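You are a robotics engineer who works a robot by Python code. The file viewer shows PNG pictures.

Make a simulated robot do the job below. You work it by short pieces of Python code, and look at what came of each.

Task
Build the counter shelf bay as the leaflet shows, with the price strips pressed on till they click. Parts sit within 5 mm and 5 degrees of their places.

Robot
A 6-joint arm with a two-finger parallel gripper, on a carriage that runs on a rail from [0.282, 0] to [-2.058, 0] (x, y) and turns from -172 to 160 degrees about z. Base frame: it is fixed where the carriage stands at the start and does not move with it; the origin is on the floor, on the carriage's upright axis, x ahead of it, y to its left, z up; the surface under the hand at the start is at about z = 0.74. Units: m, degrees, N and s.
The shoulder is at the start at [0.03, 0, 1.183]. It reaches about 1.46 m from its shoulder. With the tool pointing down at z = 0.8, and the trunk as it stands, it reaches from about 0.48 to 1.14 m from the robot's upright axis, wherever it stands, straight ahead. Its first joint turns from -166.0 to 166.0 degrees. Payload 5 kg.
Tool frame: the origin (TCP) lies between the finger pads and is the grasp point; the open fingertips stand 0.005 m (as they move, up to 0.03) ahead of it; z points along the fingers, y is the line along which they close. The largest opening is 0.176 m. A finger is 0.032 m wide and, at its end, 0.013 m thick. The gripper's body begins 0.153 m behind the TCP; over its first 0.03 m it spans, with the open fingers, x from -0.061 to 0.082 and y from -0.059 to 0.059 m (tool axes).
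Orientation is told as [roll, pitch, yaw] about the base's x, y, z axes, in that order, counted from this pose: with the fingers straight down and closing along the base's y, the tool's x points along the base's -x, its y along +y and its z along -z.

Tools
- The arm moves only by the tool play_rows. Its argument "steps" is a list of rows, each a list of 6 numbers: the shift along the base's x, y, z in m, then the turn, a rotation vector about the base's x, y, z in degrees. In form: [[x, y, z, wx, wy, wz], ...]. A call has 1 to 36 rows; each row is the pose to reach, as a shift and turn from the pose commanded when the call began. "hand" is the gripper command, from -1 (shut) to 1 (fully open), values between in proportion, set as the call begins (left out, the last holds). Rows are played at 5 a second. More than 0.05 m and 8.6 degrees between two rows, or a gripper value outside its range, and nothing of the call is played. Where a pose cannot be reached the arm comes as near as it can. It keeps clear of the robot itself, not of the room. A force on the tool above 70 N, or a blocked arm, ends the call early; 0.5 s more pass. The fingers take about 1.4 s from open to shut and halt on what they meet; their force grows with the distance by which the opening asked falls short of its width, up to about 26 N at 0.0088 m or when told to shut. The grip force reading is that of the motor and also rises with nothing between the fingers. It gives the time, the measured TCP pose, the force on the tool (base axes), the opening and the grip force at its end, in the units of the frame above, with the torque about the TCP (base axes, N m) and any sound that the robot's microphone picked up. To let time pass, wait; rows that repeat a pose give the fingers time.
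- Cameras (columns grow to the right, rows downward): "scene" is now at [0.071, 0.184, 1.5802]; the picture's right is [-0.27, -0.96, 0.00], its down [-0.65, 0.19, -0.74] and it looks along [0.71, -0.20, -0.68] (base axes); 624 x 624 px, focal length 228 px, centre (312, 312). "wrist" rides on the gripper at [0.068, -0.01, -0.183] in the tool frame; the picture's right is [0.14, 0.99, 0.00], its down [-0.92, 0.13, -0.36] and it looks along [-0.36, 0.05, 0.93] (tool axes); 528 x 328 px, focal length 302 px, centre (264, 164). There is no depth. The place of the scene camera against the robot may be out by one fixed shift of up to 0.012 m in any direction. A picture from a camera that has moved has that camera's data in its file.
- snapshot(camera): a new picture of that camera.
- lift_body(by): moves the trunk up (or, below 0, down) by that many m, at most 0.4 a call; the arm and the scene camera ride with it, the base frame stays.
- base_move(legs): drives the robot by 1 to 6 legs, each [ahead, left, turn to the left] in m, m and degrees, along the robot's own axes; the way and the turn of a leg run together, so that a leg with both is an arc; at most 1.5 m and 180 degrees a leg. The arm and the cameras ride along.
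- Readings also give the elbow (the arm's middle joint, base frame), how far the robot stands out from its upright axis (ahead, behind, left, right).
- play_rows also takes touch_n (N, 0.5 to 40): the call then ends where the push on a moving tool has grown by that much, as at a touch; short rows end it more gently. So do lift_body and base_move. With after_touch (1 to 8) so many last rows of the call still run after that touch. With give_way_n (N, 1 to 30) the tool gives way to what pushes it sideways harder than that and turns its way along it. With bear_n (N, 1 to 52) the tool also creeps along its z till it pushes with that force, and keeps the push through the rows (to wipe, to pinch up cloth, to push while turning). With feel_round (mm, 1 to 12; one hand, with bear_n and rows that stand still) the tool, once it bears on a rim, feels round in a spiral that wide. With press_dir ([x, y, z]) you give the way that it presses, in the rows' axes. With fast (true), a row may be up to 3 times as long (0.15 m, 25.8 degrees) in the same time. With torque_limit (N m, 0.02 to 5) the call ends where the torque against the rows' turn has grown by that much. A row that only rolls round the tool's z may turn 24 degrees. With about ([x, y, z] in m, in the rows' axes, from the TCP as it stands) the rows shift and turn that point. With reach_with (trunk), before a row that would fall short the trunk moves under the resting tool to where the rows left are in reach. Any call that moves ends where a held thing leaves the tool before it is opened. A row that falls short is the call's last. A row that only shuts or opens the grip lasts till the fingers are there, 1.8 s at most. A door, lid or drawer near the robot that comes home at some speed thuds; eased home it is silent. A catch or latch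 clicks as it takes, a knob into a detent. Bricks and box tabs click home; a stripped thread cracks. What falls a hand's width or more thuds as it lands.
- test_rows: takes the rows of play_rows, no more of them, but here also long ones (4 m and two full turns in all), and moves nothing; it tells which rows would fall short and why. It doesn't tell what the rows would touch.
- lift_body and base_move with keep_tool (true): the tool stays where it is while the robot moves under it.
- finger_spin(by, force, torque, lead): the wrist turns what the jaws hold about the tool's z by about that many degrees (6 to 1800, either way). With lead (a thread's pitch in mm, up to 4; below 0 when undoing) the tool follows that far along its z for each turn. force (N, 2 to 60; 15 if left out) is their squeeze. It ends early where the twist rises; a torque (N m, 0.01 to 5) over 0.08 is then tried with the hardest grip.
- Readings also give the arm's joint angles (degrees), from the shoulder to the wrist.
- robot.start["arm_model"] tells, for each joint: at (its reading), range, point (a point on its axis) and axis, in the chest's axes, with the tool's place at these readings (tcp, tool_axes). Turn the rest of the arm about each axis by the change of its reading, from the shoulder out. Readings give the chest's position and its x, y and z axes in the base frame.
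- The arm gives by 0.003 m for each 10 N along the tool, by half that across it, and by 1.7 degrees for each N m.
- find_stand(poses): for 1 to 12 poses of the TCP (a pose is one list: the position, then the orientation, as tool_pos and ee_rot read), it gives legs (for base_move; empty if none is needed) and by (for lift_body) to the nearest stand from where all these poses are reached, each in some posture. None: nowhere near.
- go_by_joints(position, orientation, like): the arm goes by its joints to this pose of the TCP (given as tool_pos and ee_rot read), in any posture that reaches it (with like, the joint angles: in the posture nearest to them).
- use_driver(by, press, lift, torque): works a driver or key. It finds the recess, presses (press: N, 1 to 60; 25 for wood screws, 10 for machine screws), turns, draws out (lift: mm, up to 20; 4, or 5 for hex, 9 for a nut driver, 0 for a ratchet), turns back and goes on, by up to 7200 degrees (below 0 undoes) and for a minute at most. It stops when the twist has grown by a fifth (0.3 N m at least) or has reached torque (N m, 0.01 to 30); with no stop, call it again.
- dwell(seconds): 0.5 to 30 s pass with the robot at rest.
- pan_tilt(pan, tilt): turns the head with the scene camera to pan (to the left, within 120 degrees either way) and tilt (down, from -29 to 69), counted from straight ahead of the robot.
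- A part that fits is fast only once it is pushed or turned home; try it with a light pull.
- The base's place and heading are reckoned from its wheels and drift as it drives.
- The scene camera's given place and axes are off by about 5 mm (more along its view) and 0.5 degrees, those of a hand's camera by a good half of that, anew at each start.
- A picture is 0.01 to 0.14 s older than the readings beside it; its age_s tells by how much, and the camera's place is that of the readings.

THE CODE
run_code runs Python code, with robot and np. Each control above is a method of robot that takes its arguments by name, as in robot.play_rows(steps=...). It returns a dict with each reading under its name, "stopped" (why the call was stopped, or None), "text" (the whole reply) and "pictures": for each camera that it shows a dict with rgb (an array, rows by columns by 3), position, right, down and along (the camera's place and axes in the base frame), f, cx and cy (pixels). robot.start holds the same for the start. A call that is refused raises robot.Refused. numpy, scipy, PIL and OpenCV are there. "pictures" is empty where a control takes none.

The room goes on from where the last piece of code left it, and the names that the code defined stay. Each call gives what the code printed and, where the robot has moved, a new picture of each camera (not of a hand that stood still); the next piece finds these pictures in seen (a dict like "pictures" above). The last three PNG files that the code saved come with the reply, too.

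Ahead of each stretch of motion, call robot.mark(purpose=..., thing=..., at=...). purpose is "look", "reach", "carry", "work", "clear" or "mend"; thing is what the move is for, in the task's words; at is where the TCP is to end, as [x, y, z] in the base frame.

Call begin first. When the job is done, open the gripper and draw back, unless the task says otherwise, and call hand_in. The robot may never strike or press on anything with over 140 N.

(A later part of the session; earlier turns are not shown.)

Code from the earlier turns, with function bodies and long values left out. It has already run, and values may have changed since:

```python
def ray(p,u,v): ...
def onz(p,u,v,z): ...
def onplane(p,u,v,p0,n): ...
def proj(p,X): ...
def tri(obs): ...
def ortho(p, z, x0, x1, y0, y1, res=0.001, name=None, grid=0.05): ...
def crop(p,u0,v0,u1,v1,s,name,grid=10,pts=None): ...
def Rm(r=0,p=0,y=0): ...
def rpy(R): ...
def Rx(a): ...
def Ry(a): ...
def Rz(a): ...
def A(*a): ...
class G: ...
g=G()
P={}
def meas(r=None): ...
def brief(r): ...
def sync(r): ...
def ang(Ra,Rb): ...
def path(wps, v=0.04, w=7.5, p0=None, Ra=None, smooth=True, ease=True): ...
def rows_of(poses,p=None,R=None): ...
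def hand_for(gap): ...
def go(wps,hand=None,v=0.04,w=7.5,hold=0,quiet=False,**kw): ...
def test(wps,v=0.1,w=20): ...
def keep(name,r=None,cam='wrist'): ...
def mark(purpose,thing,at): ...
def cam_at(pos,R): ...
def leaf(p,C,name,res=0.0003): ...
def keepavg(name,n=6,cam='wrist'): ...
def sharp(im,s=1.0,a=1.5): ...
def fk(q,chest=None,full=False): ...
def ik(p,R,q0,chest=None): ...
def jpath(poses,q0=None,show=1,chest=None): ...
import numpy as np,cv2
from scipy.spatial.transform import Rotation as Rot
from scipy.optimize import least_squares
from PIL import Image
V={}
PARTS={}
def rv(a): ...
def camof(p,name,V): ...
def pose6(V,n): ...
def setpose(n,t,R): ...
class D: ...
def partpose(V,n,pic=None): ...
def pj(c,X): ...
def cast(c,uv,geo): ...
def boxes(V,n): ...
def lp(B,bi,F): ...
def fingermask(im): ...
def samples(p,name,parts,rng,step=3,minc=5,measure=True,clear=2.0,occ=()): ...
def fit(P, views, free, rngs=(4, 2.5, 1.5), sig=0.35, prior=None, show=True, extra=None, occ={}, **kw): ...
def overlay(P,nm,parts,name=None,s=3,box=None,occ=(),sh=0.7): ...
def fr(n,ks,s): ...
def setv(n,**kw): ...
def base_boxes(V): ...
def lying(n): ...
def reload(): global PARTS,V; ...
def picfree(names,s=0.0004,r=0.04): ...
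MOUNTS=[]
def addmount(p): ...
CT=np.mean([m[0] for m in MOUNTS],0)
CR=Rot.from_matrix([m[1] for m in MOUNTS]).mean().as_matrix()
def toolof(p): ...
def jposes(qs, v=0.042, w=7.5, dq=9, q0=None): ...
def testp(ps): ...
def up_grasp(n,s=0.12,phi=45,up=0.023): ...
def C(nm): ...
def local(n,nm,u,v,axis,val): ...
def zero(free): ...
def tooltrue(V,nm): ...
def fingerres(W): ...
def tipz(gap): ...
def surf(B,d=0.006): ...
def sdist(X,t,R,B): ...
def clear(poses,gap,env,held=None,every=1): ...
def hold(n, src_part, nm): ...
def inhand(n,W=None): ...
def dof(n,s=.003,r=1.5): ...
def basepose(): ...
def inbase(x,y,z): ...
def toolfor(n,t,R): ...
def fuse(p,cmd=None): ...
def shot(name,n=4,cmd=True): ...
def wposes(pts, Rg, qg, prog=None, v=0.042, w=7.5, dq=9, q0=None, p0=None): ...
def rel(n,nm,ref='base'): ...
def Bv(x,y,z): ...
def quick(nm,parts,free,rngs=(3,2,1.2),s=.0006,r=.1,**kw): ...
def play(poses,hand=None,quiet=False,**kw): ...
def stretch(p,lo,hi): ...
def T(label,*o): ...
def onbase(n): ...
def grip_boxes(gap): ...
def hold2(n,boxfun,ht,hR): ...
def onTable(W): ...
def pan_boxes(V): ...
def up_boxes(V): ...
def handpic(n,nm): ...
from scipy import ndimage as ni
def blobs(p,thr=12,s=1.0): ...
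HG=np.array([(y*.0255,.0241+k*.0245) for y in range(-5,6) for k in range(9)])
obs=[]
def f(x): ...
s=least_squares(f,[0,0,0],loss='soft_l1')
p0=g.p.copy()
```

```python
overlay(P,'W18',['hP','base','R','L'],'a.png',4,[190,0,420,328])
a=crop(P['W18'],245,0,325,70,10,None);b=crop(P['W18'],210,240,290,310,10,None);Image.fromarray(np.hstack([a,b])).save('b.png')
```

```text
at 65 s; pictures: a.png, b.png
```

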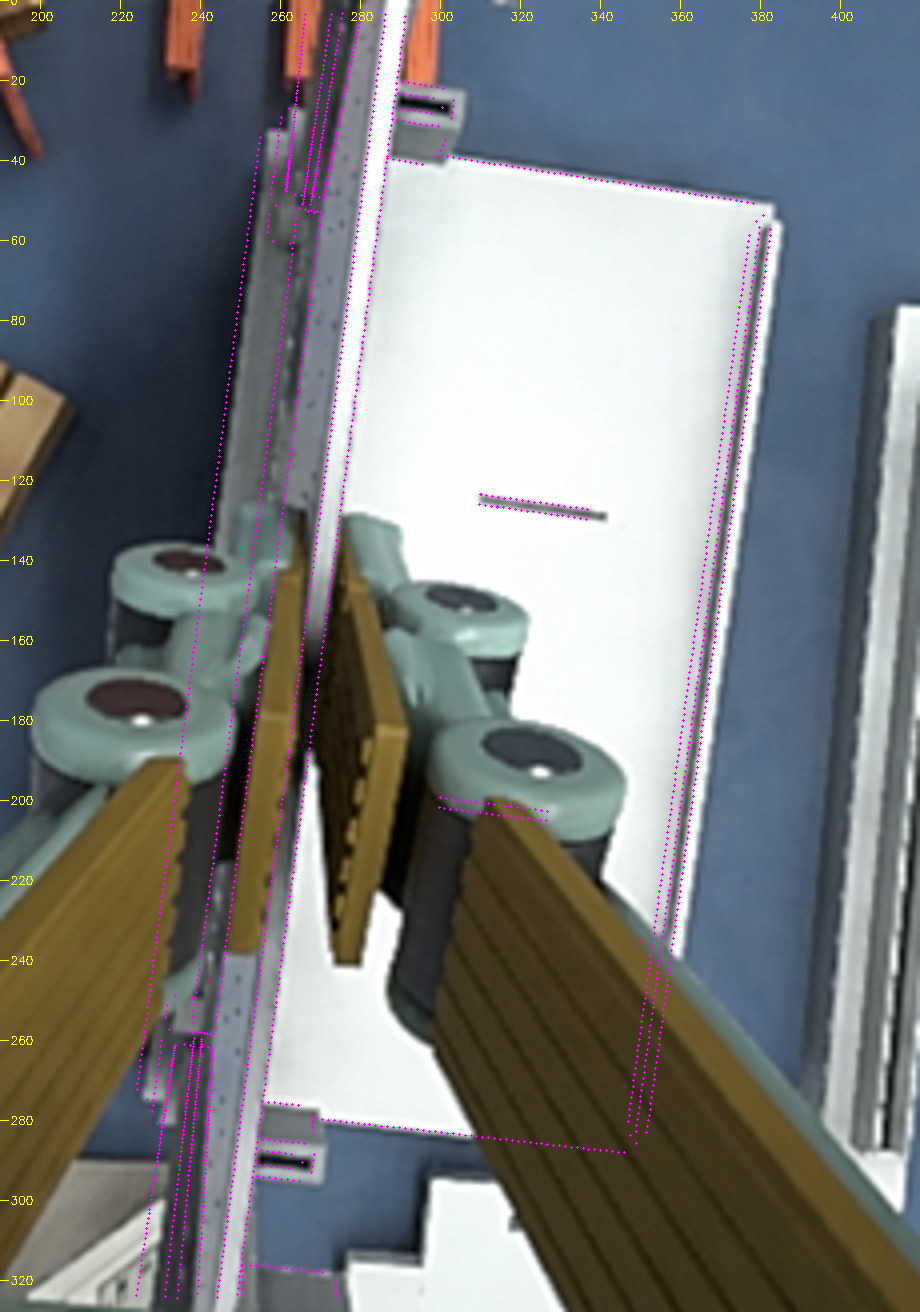

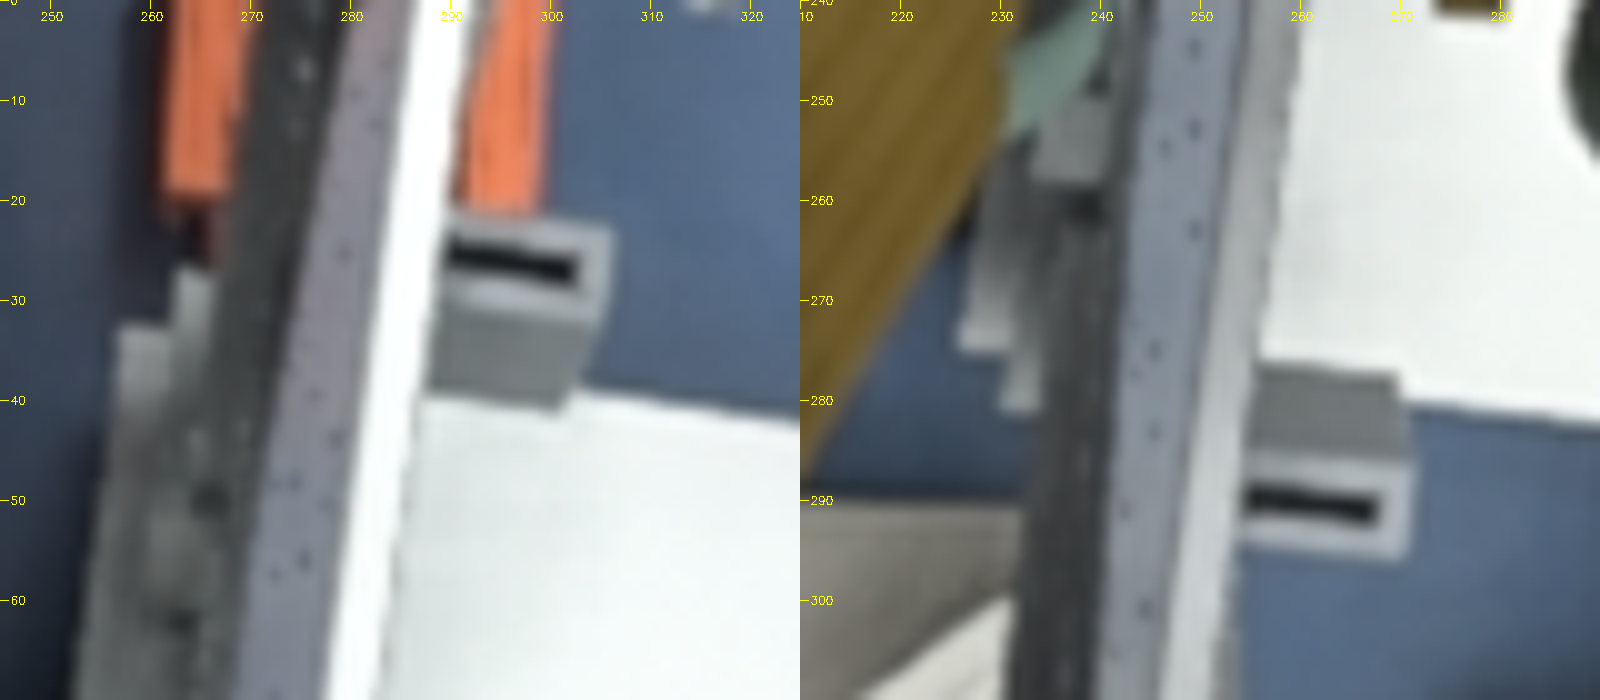

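```python
V['W18.dx']=.0022
quick('W18',['hP','base','R','L'],{'hP.x':.001,**fr('hP','ry rz',.4)},rngs=(1.5,1.2),s=.0012);rel('hP','W18')
for k in ['W14','W15','W16','W17','W18']:
    p=P[k];t,R=tooltrue(V,k);print(k,'true-cmd',np.round((t-p['cmd'][0])*1e3,1),'read-cmd',np.round((p['tcp']-p['cmd'][0])*1e3,1),'cam-cmd',np.round((toolof(p['raw'])[0]-p['cmd'][0])*1e3,1))
print(np.mean([m[0] for m in MOUNTS],0),np.std([m[0] for m in MOUNTS],0),CT,np.degrees(Rot.from_matrix(Rot.from_matrix([m[1] for m in MOUNTS]).mean().as_matrix()@CR.T).as_rotvec()))
a=crop(P['W3'],160,15,330,90,8,None);b=crop(P['W5'],358,120,528,215,8,None);Image.fromarray(np.vstack([a,b])).save('a.png')
```

```text
W18/hP n175 m0.16  W18/base n284 m0.12  W18/R n41 m0.15  W18/L n56 m0.13
hP.x=-0.1(0.0)  hP.ry=-0.15(0.03)  hP.rz=0.01(0.02)  W18.dx=1.7(0.2)  W18.dy=-0.3(0.4)  W18.dz=-0.8(0.2)  W18.drx=0.03(0.05)  W18.dry=-0.14(0.03)  W18.drz=0.04(0.02)
hP in base mm [ 0.2  0.2 68.9] deg [-0.07 -0.15 -0.  ]
W14 true-cmd [-1.3 -0.5 -0.1] read-cmd [-2.1  0.2  0.2] cam-cmd [-0.8 -0.8 -0.5]
W15 true-cmd [-0.1 -0.4  0.5] read-cmd [-0.8 -0.3  1.6] cam-cmd [-2.5  1.2 -1.2]
W16 true-cmd [-0.1 -0.6  0.3] read-cmd [-1.9  0.2  1. ] cam-cmd [-2.2  0.3 -0.8]
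W17 true-cmd [-0.4 -0.6 -0.4] read-cmd [-1.  -1.1  0.2] cam-cmd [-2.3 -0.5 -1.2]
W18 true-cmd [-0.1 -0.3 -1.6] read-cmd [-1.4 -0.6 -0. ] cam-cmd [-3.1  0.5 -1.7]
[ 0.0686 -0.0096 -0.1834] [0.0011 0.0008 0.001 ] [ 0.0694 -0.0099 -0.1844] [-0.0846 -0.0242 -0.0247]
at 65 s; pictures: a.png
```

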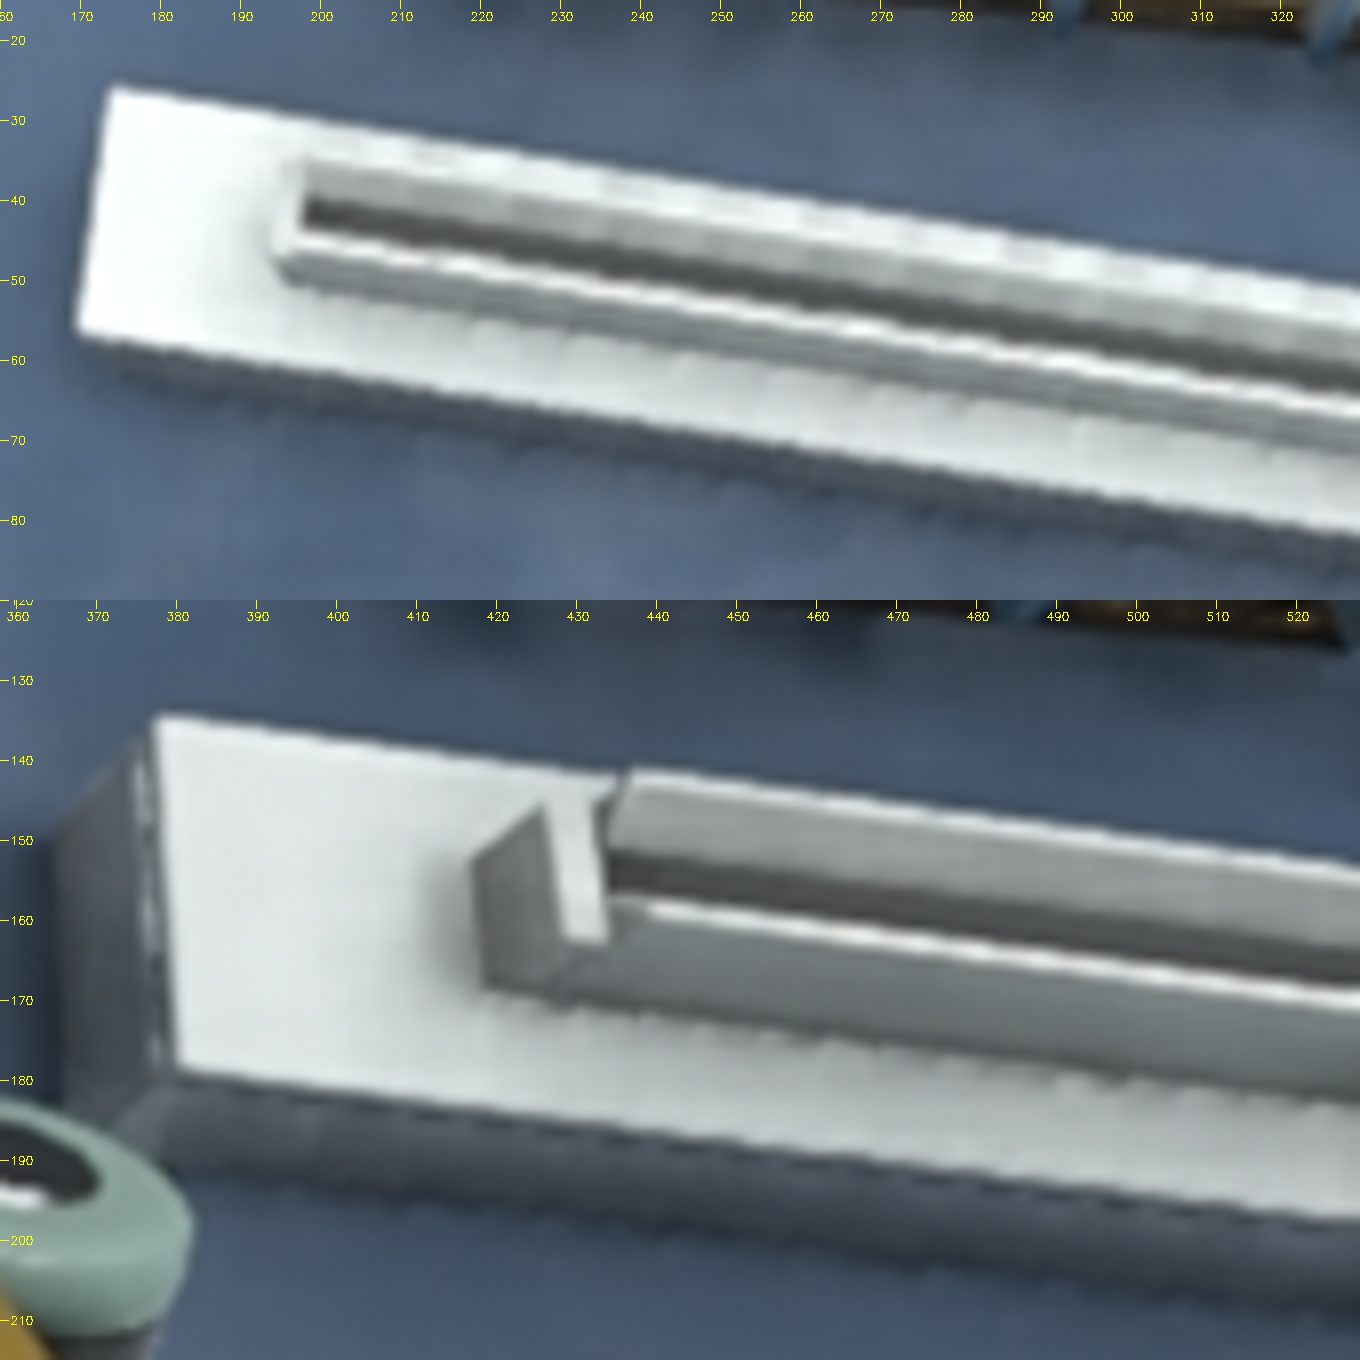

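```python
def fuse(p,cmd=None):
    if 'raw' not in p: p['raw']={k:np.array(p[k]) for k in('position','right','down','along')}
    t,R=toolof(p['raw']);t=(t+p['tcp'])/2
    if cmd is not None: t=0.3*t+0.7*cmd
    R=Rot.from_matrix([R,p['R']]).mean().as_matrix();M=R@CR
    p.update(position=t+R@CT,right=M[:,0],down=M[:,1],along=M[:,2])
a=T('c0','W3',173.7,25.8,'W5',377.5,134.5,'W1',264.7,15,'W0',248,144.3)
b=T('c1','W3',169.5,56.5,'W5',380.3,178.5,'W1',261.2,42,'W0',245.2,166.3)
c=T('c2','W3',474,75,'W1',510,55);d=T('c3','W3',469.5,103.5,'W1',500,80)
T('stop','W3',193.3,47.5,'W5',428.7,162.5)
T('flare','W3',197,44,'W5',434.5,157.5)
print((a+b+c+d)/4,np.degrees(np.arctan2(-(c+d-a-b)[0],(c+d-a-b)[1])))
```

```text
c0 [ 0.7573 -0.221   0.7617] [[0.4, -0.2], [-2.1, -0.1], [0.5, -0.7], [0.1, 1.0]]
c1 [ 0.7947 -0.2213  0.7642] [[-0.3, -0.2], [-0.3, 0.1], [0.3, 0.1], [0.0, 0.0]]
c2 [0.7608 0.1525 0.7597] [[0.2, -0.0], [-0.1, 0.0]]
c3 [0.7977 0.1496 0.7637] [[0.3, -0.0], [-0.3, -0.0]]
stop [ 0.7843 -0.1919  0.7771] [[-0.0, -0.2], [0.0, 0.4]]
flare [ 0.7803 -0.1879  0.7783] [[-0.0, -0.1], [0.0, 0.1]]
[ 0.7776 -0.0351  0.7623] -0.4965942932426938
at 65 s; pictures: none, as the robot has not moved
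```

```python
def cap_boxes(V):
    d=D(V,'CP');o=[(-d.t,d.t,-d.w,d.w,0,d.h,0)]
    for s in(-1,1): o+=[(-d.c,d.c,s*d.e0,s*d.e1,d.h,d.he,0)]
    o+=[(-d.c,d.c,-d.e0,d.e0,d.h,d.he+.002,-3)]
    return o
setv('CP',t=.0185,w=.186,h=.023,c=.006,e0=.152,e1=.156,he=.037)
setv('cap',x=.7776,y=-.0351,z=.74,rz=-.4);PARTS['cap']=(cap_boxes,None)
vs={k:['cap'] for k in ['W0','W1','W3','W4','W5','W15','W17','W18','W10']}
fit(P,vs,{**fr('cap','x y',.003),'cap.rz':1,**fr('CP','t w h c e1 he',.003)},(3,2,1.2),clear=1.5)
a=overlay(P,'W3',['cap'],None,4,[160,15,490,115]);b=overlay(P,'W5',['cap'],None,4,[198,120,528,220]);Image.fromarray(np.vstack([a,b])).save('a.png')
```

```text
W0/cap n133 m0.12  W1/cap n95 m0.11  W3/cap n302 m0.15  W4/cap n119 m0.29  W5/cap n167 m0.17  W15/cap n143 m0.34  W17/cap n102 m0.18  W18/cap n148 m0.30  W10/cap n90 m0.40
cap.x=778.3(0.0)  cap.y=-35.5(0.1)  cap.rz=-0.58(0.01)  CP.t=17.9(0.0)  CP.w=184.8(0.1)  CP.h=23.3(0.1)  CP.c=7.0(0.2)  CP.e1=155.7(0.2)  CP.he=36.5(0.2)
at 65 s; pictures: a.png
```

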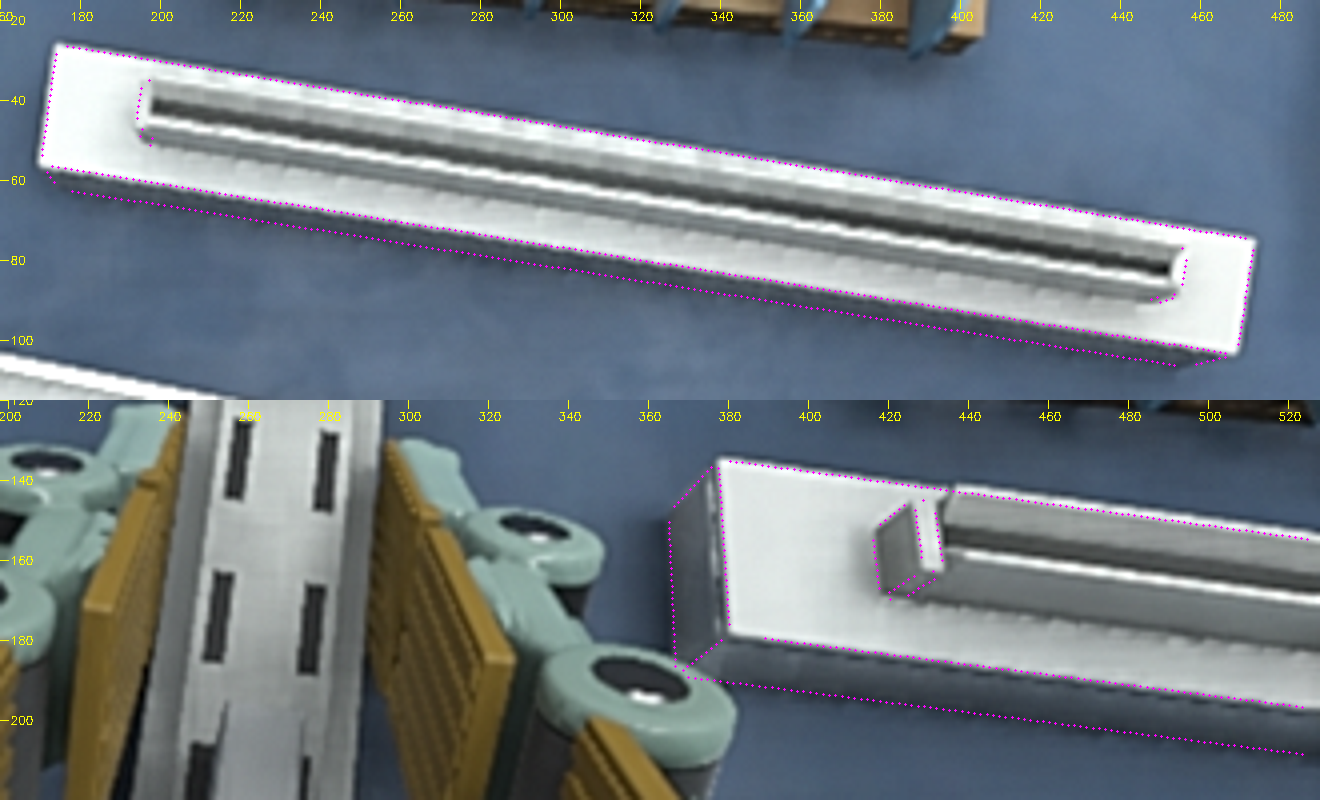

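```python
a=crop(P['W4'],350,20,528,135,7,None);b=crop(P['W0'],262,70,440,155,7,None);Image.fromarray(np.vstack([a,b])).save('a.png')
a=crop(P['W5'],385,0,528,135,7,None);b=crop(P['W18'],435,95,528,260,5.73,None)[:945];Image.fromarray(np.hstack([a,b])).save('b.png')
```

```text
at 65 s; pictures: a.png, b.png
```

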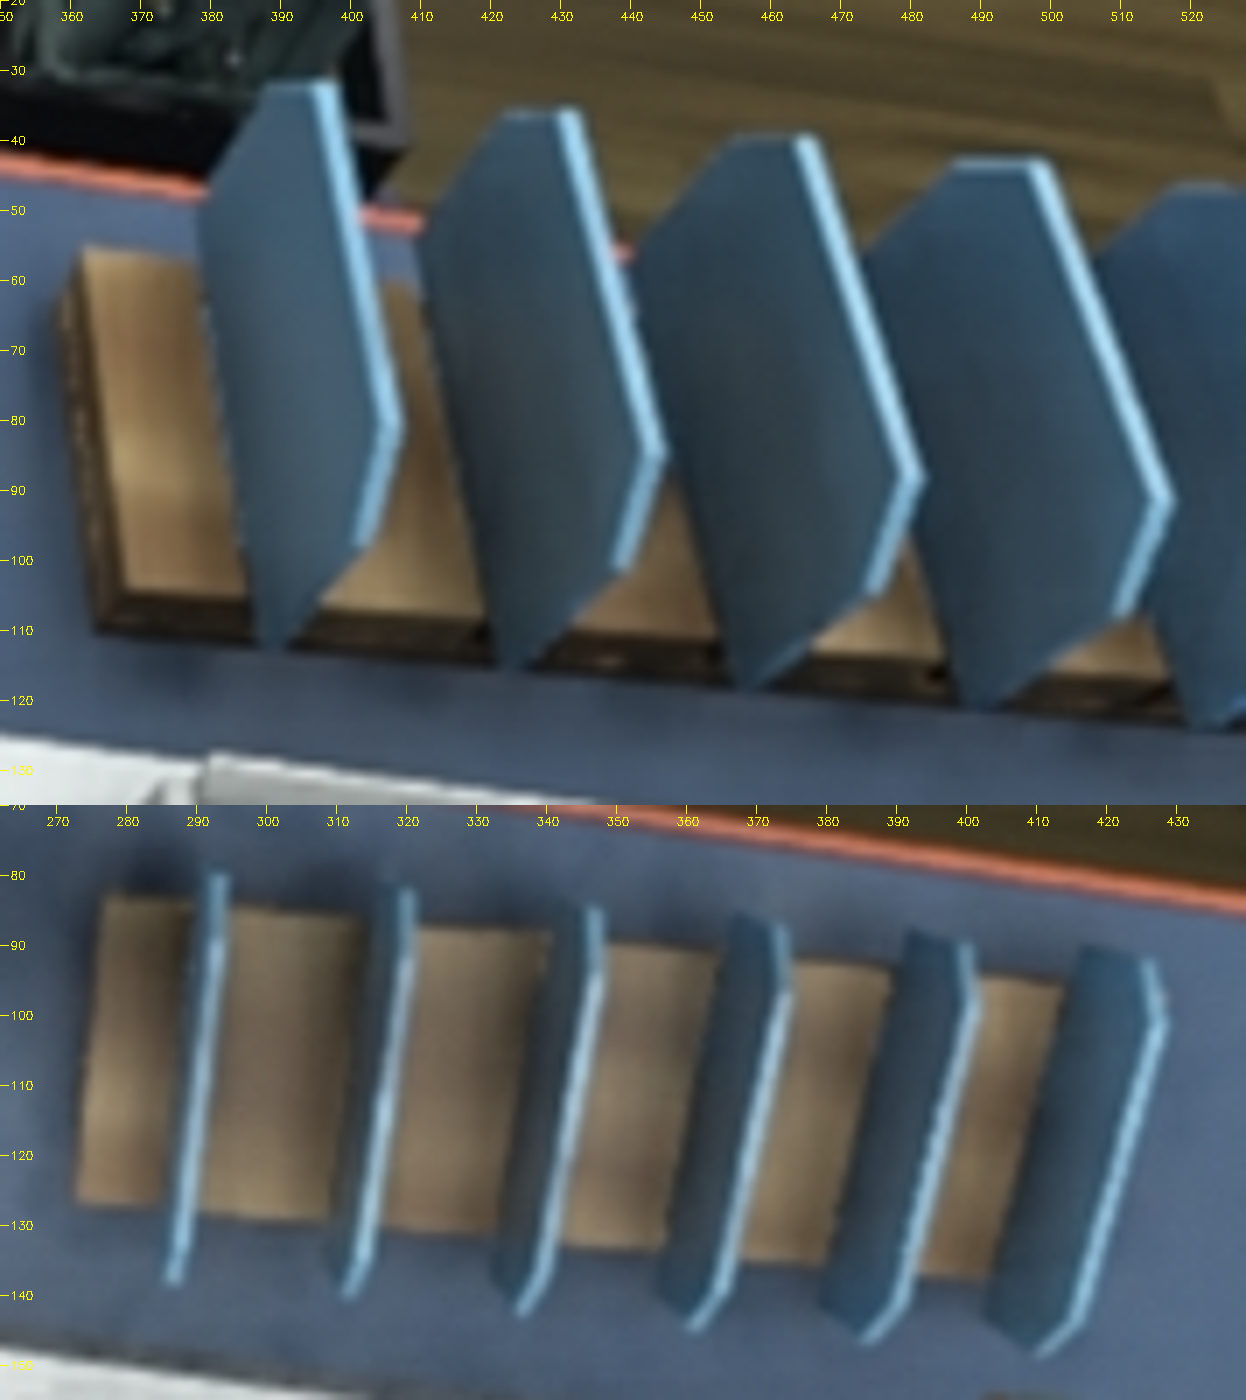

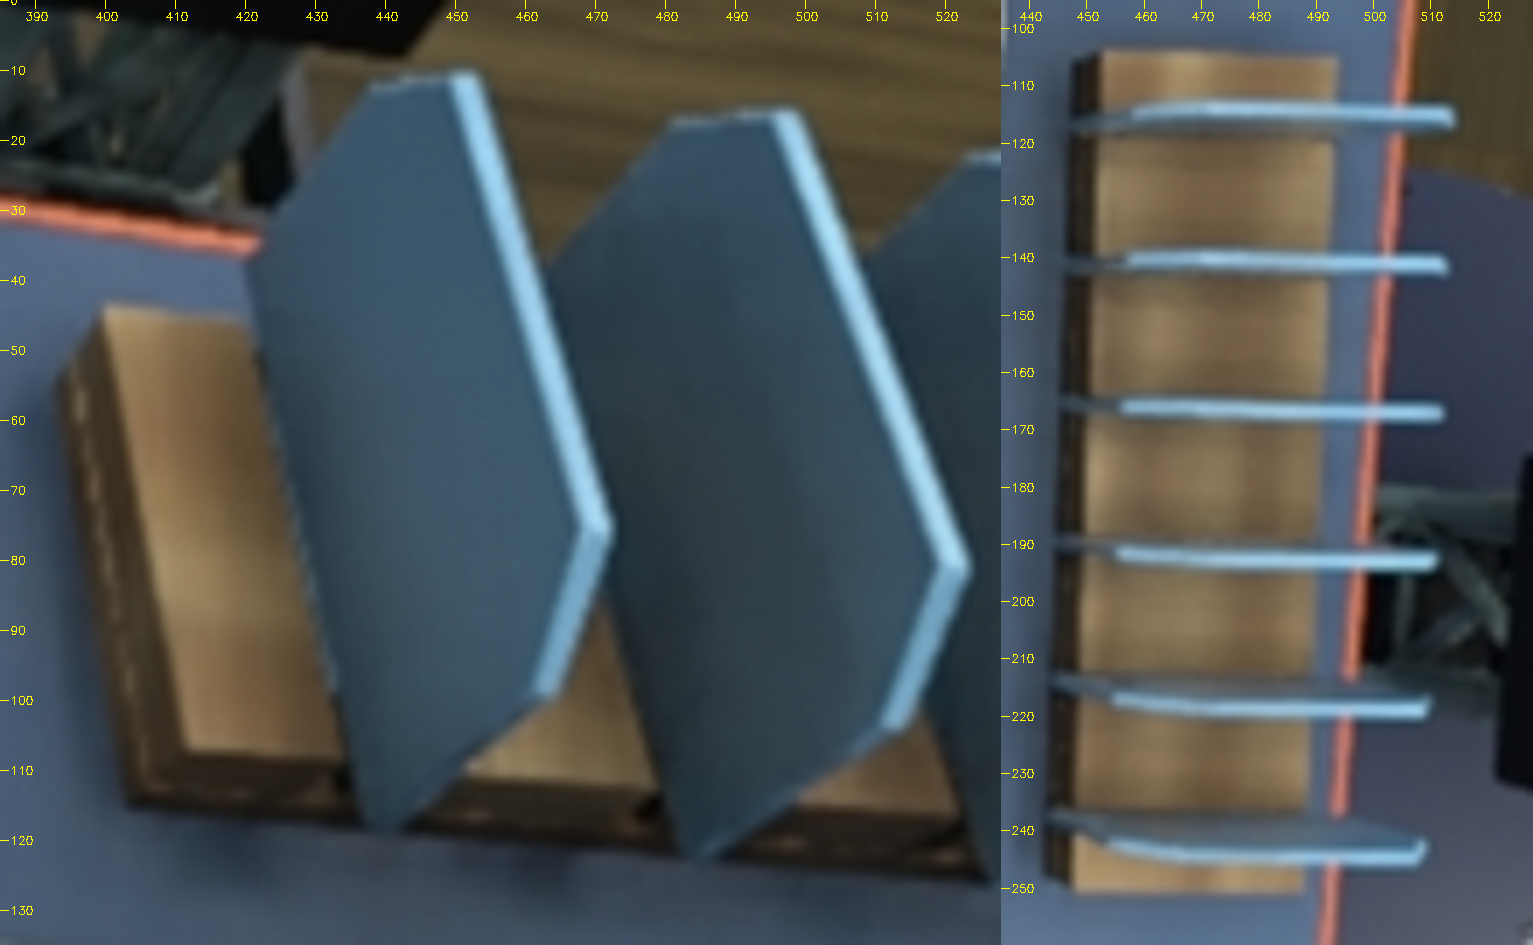

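```python
T('d1 top front','W4',396,31.8,'W5',451,10.5,'W18',513.5,115)
T('d1 top back','W4',405.7,81,'W5',470.3,75.5,'W18',471,113.5)
T('d1 back sh','W4',401.7,98,'W5',463,99.3,'W0',286.7,138.5,'W18',458,114.5)
T('d1 front sh','W4',389,32,'W5',439.5,12,'W0',293.3,79.7)
T('d1 back bot','W4',388.5,113,'W5',439,118.5,'W18',447,117)
T('d1 front bot','W4',379,53,'W5',421.5,36)
T('d2 top back','W4',443.5,85,'W5',521.5,81)
T('d6 back sh','W0',410,148.7,'W18',453.7,242.5)
T('rack tb','W4',367.7,104,'W5',411.5,107,'W0',272.7,126.7,'W18',453,104)
T('rack tf','W4',362,55,'W5',400,43.5,'W0',276.8,82.7,'W18',493.7,105.3)
```

```text
d1 top front [ 0.6524 -0.1658  0.7951] [[0.2, 0.2], [-0.2, 0.1], [0.3, -0.1]]
d1 top back [ 0.7193 -0.1629  0.7954] [[0.1, 0.2], [-0.2, 0.5], [0.5, -0.1]]
d1 back sh [ 0.7309 -0.1617  0.7831] [[0.0, 0.2], [-0.3, 0.2], [-0.2, 0.1], [0.4, 0.2]]
d1 front sh [ 0.6402 -0.1666  0.7837] [[0.4, 0.0], [-0.7, -0.1], [0.0, 0.1]]
d1 back bot [ 0.7305 -0.1618  0.7553] [[-0.0, -0.2], [0.0, 0.3], [0.0, 0.0]]
d1 front bot [ 0.6506 -0.1709  0.7635] [[-0.5, -1.6], [0.6, 2.1]]
d2 top back [ 0.7174 -0.1228  0.7955] [[0.0, -0.1], [-0.0, 0.2]]
d6 back sh [0.7203 0.0383 0.7821] [[0.0, -0.0], [-0.0, -0.0]]
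rack tb [ 0.7217 -0.1843  0.7545] [[0.3, 0.1], [-0.2, 0.0], [0.1, -0.1], [0.0, -0.2]]
rack tf [ 0.6512 -0.1877  0.7544] [[-0.3, 0.4], [-0.7, 0.1], [0.5, 0.3], [0.6, -0.1]]
at 65 s; pictures: none, as the robot has not moved
```

```python
def intool(nm,u,v,ax,val):
    t,R=tooltrue(V,nm);return R.T@(onplane(C(nm),u,v,t+R[:,ax]*val,R[:,ax])-t)
for x in(.016,.019,.022):
    print(x,[np.round(intool('W16',u,v,0,x)*1e3,1) for u,v in[(237,141),(217.5,144),(224,177),(198,180),(305,150),(323,155),(325,188),(347,194),(248,127),(291,133)]])
crop(P['W16'],190,115,355,265,7,'a.png')
```

```text
0.016 [array([ 16. , -19.9, -18.2]), array([ 16. , -29.8, -28.2]), array([ 16. , -21. , -70.3]), array([ 16. , -30.6, -76.2]), array([ 16. ,  20.2, -18.1]), array([ 16. ,  30. , -23.1]), array([ 16. ,  22.5, -68.4]), array([ 16. ,  31.3, -71.7]), array([ 16. , -15.2,  16.9]), array([16. , 14.7, 16.4])]
0.019 [array([ 19. , -19.4, -27.7]), array([ 19. , -28.7, -37.2]), array([ 19. , -20.4, -76.8]), array([ 19. , -29.5, -82.5]), array([ 19. ,  18.4, -27.7]), array([ 19. ,  27.7, -32.3]), array([ 19. ,  20.6, -75.1]), array([ 19. ,  28.9, -78.2]), array([ 19. , -15. ,   5.4]), array([19. , 13.3,  4.9])]
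0.022 [array([ 22. , -18.9, -37.3]), array([ 22. , -27.7, -46.2]), array([ 22. , -19.9, -83.4]), array([ 22. , -28.4, -88.7]), array([ 22. ,  16.6, -37.2]), array([ 22. ,  25.3, -41.6]), array([ 22. ,  18.7, -81.8]), array([ 22. ,  26.5, -84.7]), array([ 22. , -14.8,  -6.1]), array([22. , 11.8, -6.6])]
at 65 s; pictures: a.png
```

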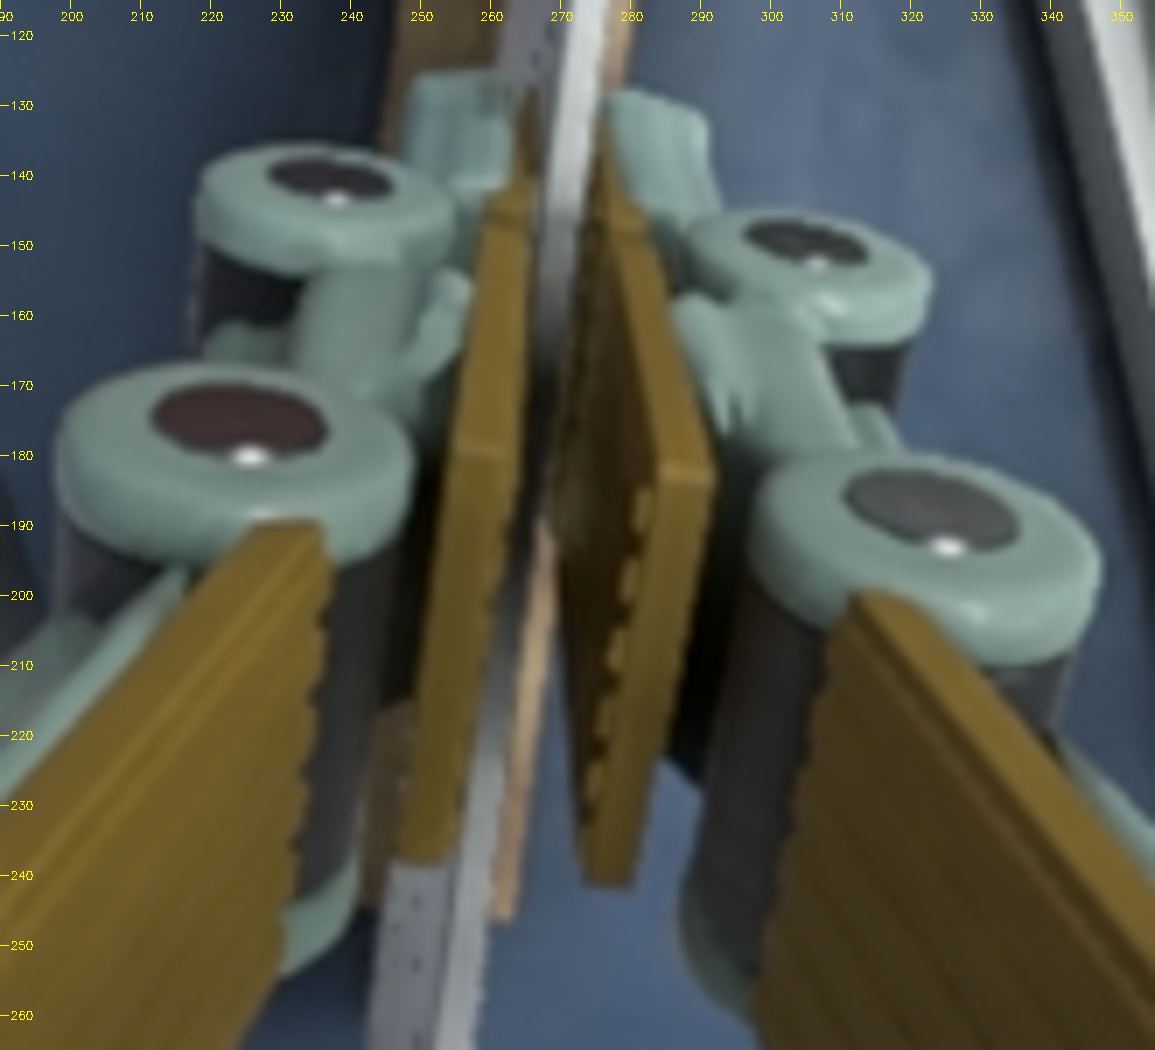

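```python
def grip_boxes(gap):
    h=gap/2;t=tipz(gap);o=[(-.061,.082,-.059,.059,-.26,-.153,0),(.05,.10,-.05,.04,-.23,-.165,0),(-.05,.05,-.05,.05,-.39,-.26,0),(-.065,.065,-.10,.10,-.40,-.27,0)]
    for s in(-1,1):
        o+=[(-.016,.016,s*h,s*(h+.014),t-.04,t,0),(-.018,.018,s*h,s*(h+.029),t-.115,t-.04,0),(-.018,.018,s*min(h,.02),s*max(h+.03,.059),-.153,t-.115,0)]
    B=np.array(o)
    for k in(0,2,4):B[:,k:k+2]=np.sort(B[:,k:k+2],1)
    return B
setv('PN',t=.002,h=.2445);setv('BP',x=0,y=0,z=.0695);PARTS['BP']=(pan_boxes,onbase('BP'))
def div_boxes(V):
    d=D(V,'DV')  # origin: middle of the blade's lower edge
    return [(-d.l,d.l,-d.t,d.t,0,d.h-d.c,0),(-d.l+d.c,d.l-d.c,-d.t,d.t,0,d.h,0),(-d.tl,d.tl,-d.t,d.t,-d.th,0,0),(-d.l+d.c/2,d.l-d.c/2,-d.t+1e-5,d.t-1e-5,0,d.h-d.c/2,-3)]
setv('DV',l=.045,t=.0015,h=.040,c=.012,tl=.025,th=.010)
for k in range(6): setv('d%d'%k,x=.6857-.0021*k,y=-.1643+.040*k,z=.755,rz=3.0);PARTS['d%d'%k]=(div_boxes,None)
PARTS['drack']=(lambda V:[(-.035,.035,-.122,.122,0,.0145,0)],lambda V,p:(A(.6805,-.0643,.74),Rz(3.0)))
DIVS=['d%d'%k for k in range(6)]
tc,Rc=partpose(V,'cap');Rg=Rc@Rz(90)@Rm(0,20,0)
pg=tc+Rc@A(0,0.010,0.0365);pre=pg+[0,0,0.05]
p1=g.p.copy()
ps=[(p1,g.R)]*2+path([(p1+[0,0,0.06],g.R,.03),(p1+[-0.07,0.005,0.075],g.R),(pre+[0.04,0,0.12],Rg),(pre,Rg,.035)],v=.045)
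jpath(ps,show=3);clear(ps+[(pg,Rg)],.05,['table','base','R','L','BP','cap','drack']+DIVS);clear([(pg,Rg)],.05,DIVS);testp(ps)
```

```text
0 [ 1.037 -0.072  1.044] [-0. 20. 87.] [ -3.  40.  95. -26.  50. -66.] d0  
3 [ 1.037 -0.072  1.088] [-0. 20. 87.] [ -3.  37.  94. -25.  54. -68.] d2  
6 [ 0.946 -0.061  1.095] [-0. 20. 87.] [ -4.  31. 106. -27.  49. -64.] d5  
9 [ 0.864 -0.038  0.999] [-0. 20. 89.] [ -7.  32. 121. -36.  36. -51.] d5  
12 [ 0.804 -0.026  0.904] [ 0. 20. 89.] [ -9.  38. 129. -53.  25. -30.] d7  
15 [ 0.778 -0.026  0.826] [ 0. 20. 89.] [ -9.  45. 133. -75.  20.  -6.] d5  
0 g:23 BP | 1 g:23 BP | 2 g:23 BP | 3 g:23 BP | 4 g:21 BP | 5 g:36 BP | 6 g:51 BP | 7 g:65 BP | 8 g:91 BP | 9 g:117 L | 10 g:138 L | 11 g:123 base | 12 g:92 cap | 13 g:61 cap | 14 g:32 cap | 15 g:23 d3 | 16 g:2 d4
0 g:2 d4
16 every row is in reach
at 65 s; pictures: scene, wrist
```

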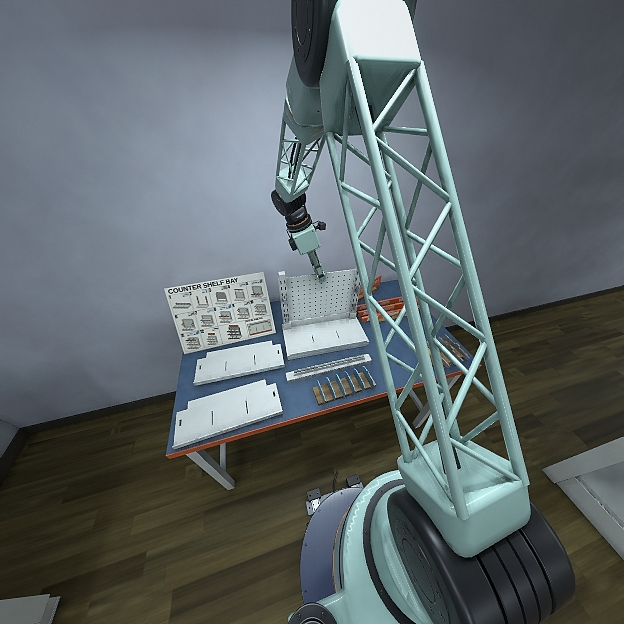

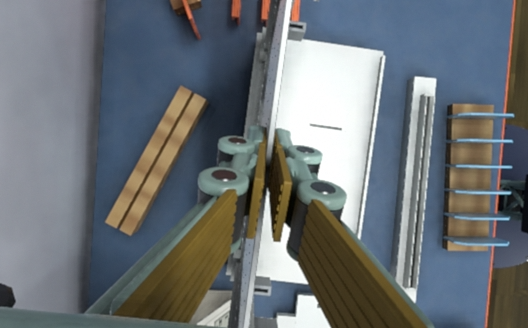

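```python
mark('clear','back panel',p1+[0,0,.06])
play(ps[:4],hand=hand_for(.047),quiet=True)
mark('reach','cap rail',pg)
play(ps[4:]);shot('W19')
quick('W19',['base','cap'],{},s=.0007);t,R=tooltrue(V,'W19');print((t-g.p)*1e3)
overlay(P,'W19',['base','cap','R','L']+DIVS,'a.png',3,[0,0,528,328])
```

```text
time 69.7 | tool_pos [0.7775, -0.0255, 0.8249] | ee_rot [0.0, 20.0, 89.6] | force [0.4, 0.0, 0.3] | torque [0.0, 0.04, 0.04] | f_gap 0.0473 | f_force 0.1 | joint angles [-9.2, 45.4, 0.0, 132.6, -75.1, 20.4, -5.6]
   >> joints allow a turn about the tool's z of: [180.0, -170.0]
W19 measured minus commanded: mm [-0.8 -0.  -0.7] deg [0.   0.09 0.14]
W19/base n192 m0.15  W19/cap n216 m0.13
W19.dx=0.2(0.3)  W19.dy=-0.7(0.3)  W19.dz=-1.1(0.1)  W19.drx=0.12(0.06)  W19.dry=-0.04(0.06)  W19.drz=-0.04(0.02)
[-0.4795 -0.2637 -1.8583]
at 70 s; pictures: scene, wrist, a.png
```

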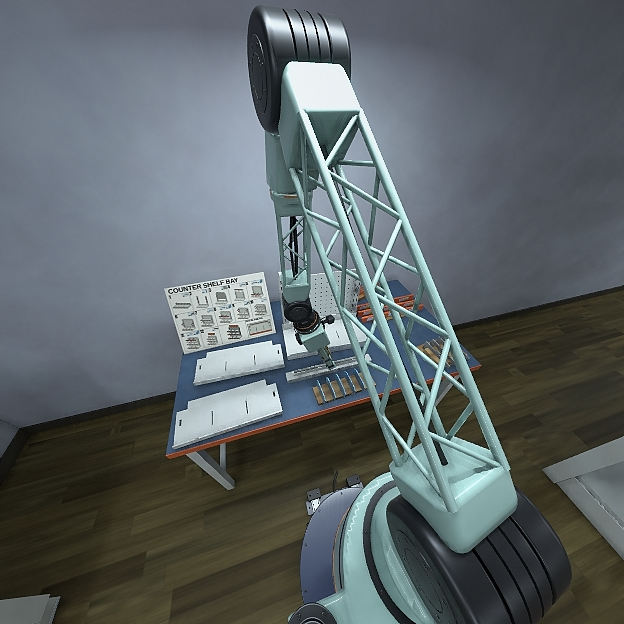

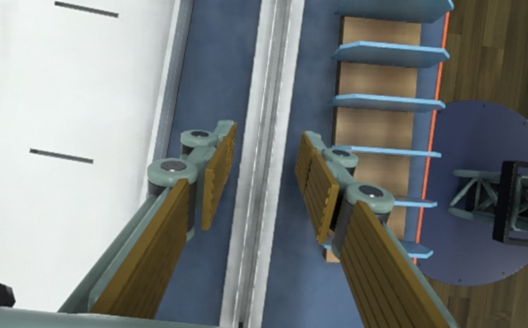

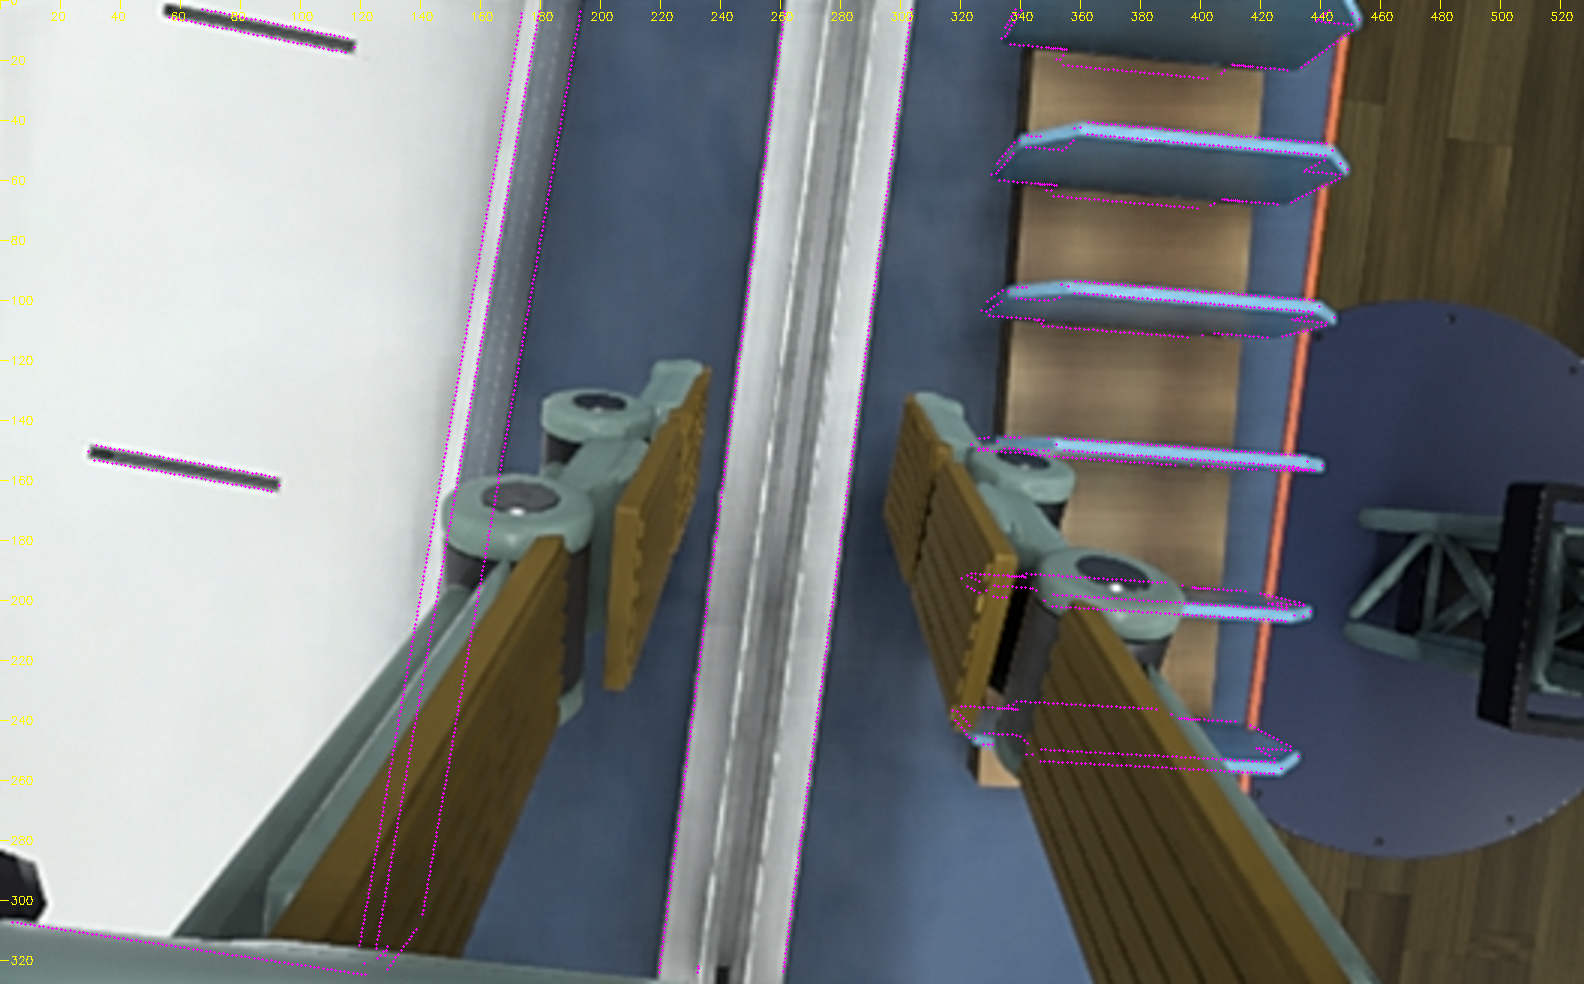

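```python
g.p=g.p+[0,0,-.0015]
pg=tc+Rc@A(0,0.010,0.036)
go([(pg+[0,0,.015],None),(pg,None,.012)],v=.03,quiet=True);go([(pg,None)],hand=-1);shot('W20')
quick('W20',['base']+DIVS[1:3],{},s=.0007)
t,R=tooltrue(V,'W20');print((t-g.p)*1e3)
hold('hC','cap','W20')
quick('W20',['base','hC'],{'hC.x':.001,'hC.z':.0005,'hC.rz':.4,'hC.ry':.2},s=.0007);print(inhand('hC'))
overlay(P,'W20',['base','hC'],'a.png',3,[0,0,528,328])
```

```text
time 71.9 | tool_pos [0.7765, -0.0262, 0.7758] | ee_rot [0.0, 19.9, 89.3] | force [-0.3, 0.7, 0.5] | torque [0.11, 0.0, 0.01] | f_gap 0.036 | f_force 25.5 | joint angles [-9.2, 50.5, 0.0, 131.9, -86.8, 19.6, 6.9]
   >> mean force: [-0.56, 0.11, 0.36]
   >> joints allow a turn about the tool's z of: [160.0, -180.0]
W20 measured minus commanded: mm [-0.6  0.1 -0. ] deg [ 0.12  0.04 -0.09]
W20/base n199 m0.15  W20/d1 n98 m0.20  W20/d2 n102 m0.20
W20.dx=0.9(0.3)  W20.dy=-0.0(0.2)  W20.dz=0.2(0.1)  W20.drx=0.06(0.05)  W20.dry=0.27(0.07)  W20.drz=0.17(0.01)
[-0.615   0.2268  0.2002]
W20/base n199 m0.16  W20/hC n176 m0.11
hC.x=-0.9(0.0)  hC.z=-0.2(0.2)  hC.rz=0.05(0.02)  hC.ry=-0.01(0.20)  W20.dx=0.6(0.4)  W20.dy=0.1(0.4)  W20.dz=2.4(0.6)  W20.drx=-0.01(0.08)  W20.dry=0.42(0.07)  W20.drz=0.13(0.04)
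(array([-0.0027,  0.0001,  0.0377]), array([[ 0.0025, -0.9408,  0.3391],
       [-1.    , -0.0006,  0.0058],
       [-0.0052, -0.3391, -0.9407]]))
at 72 s; pictures: scene, wrist, a.png
```

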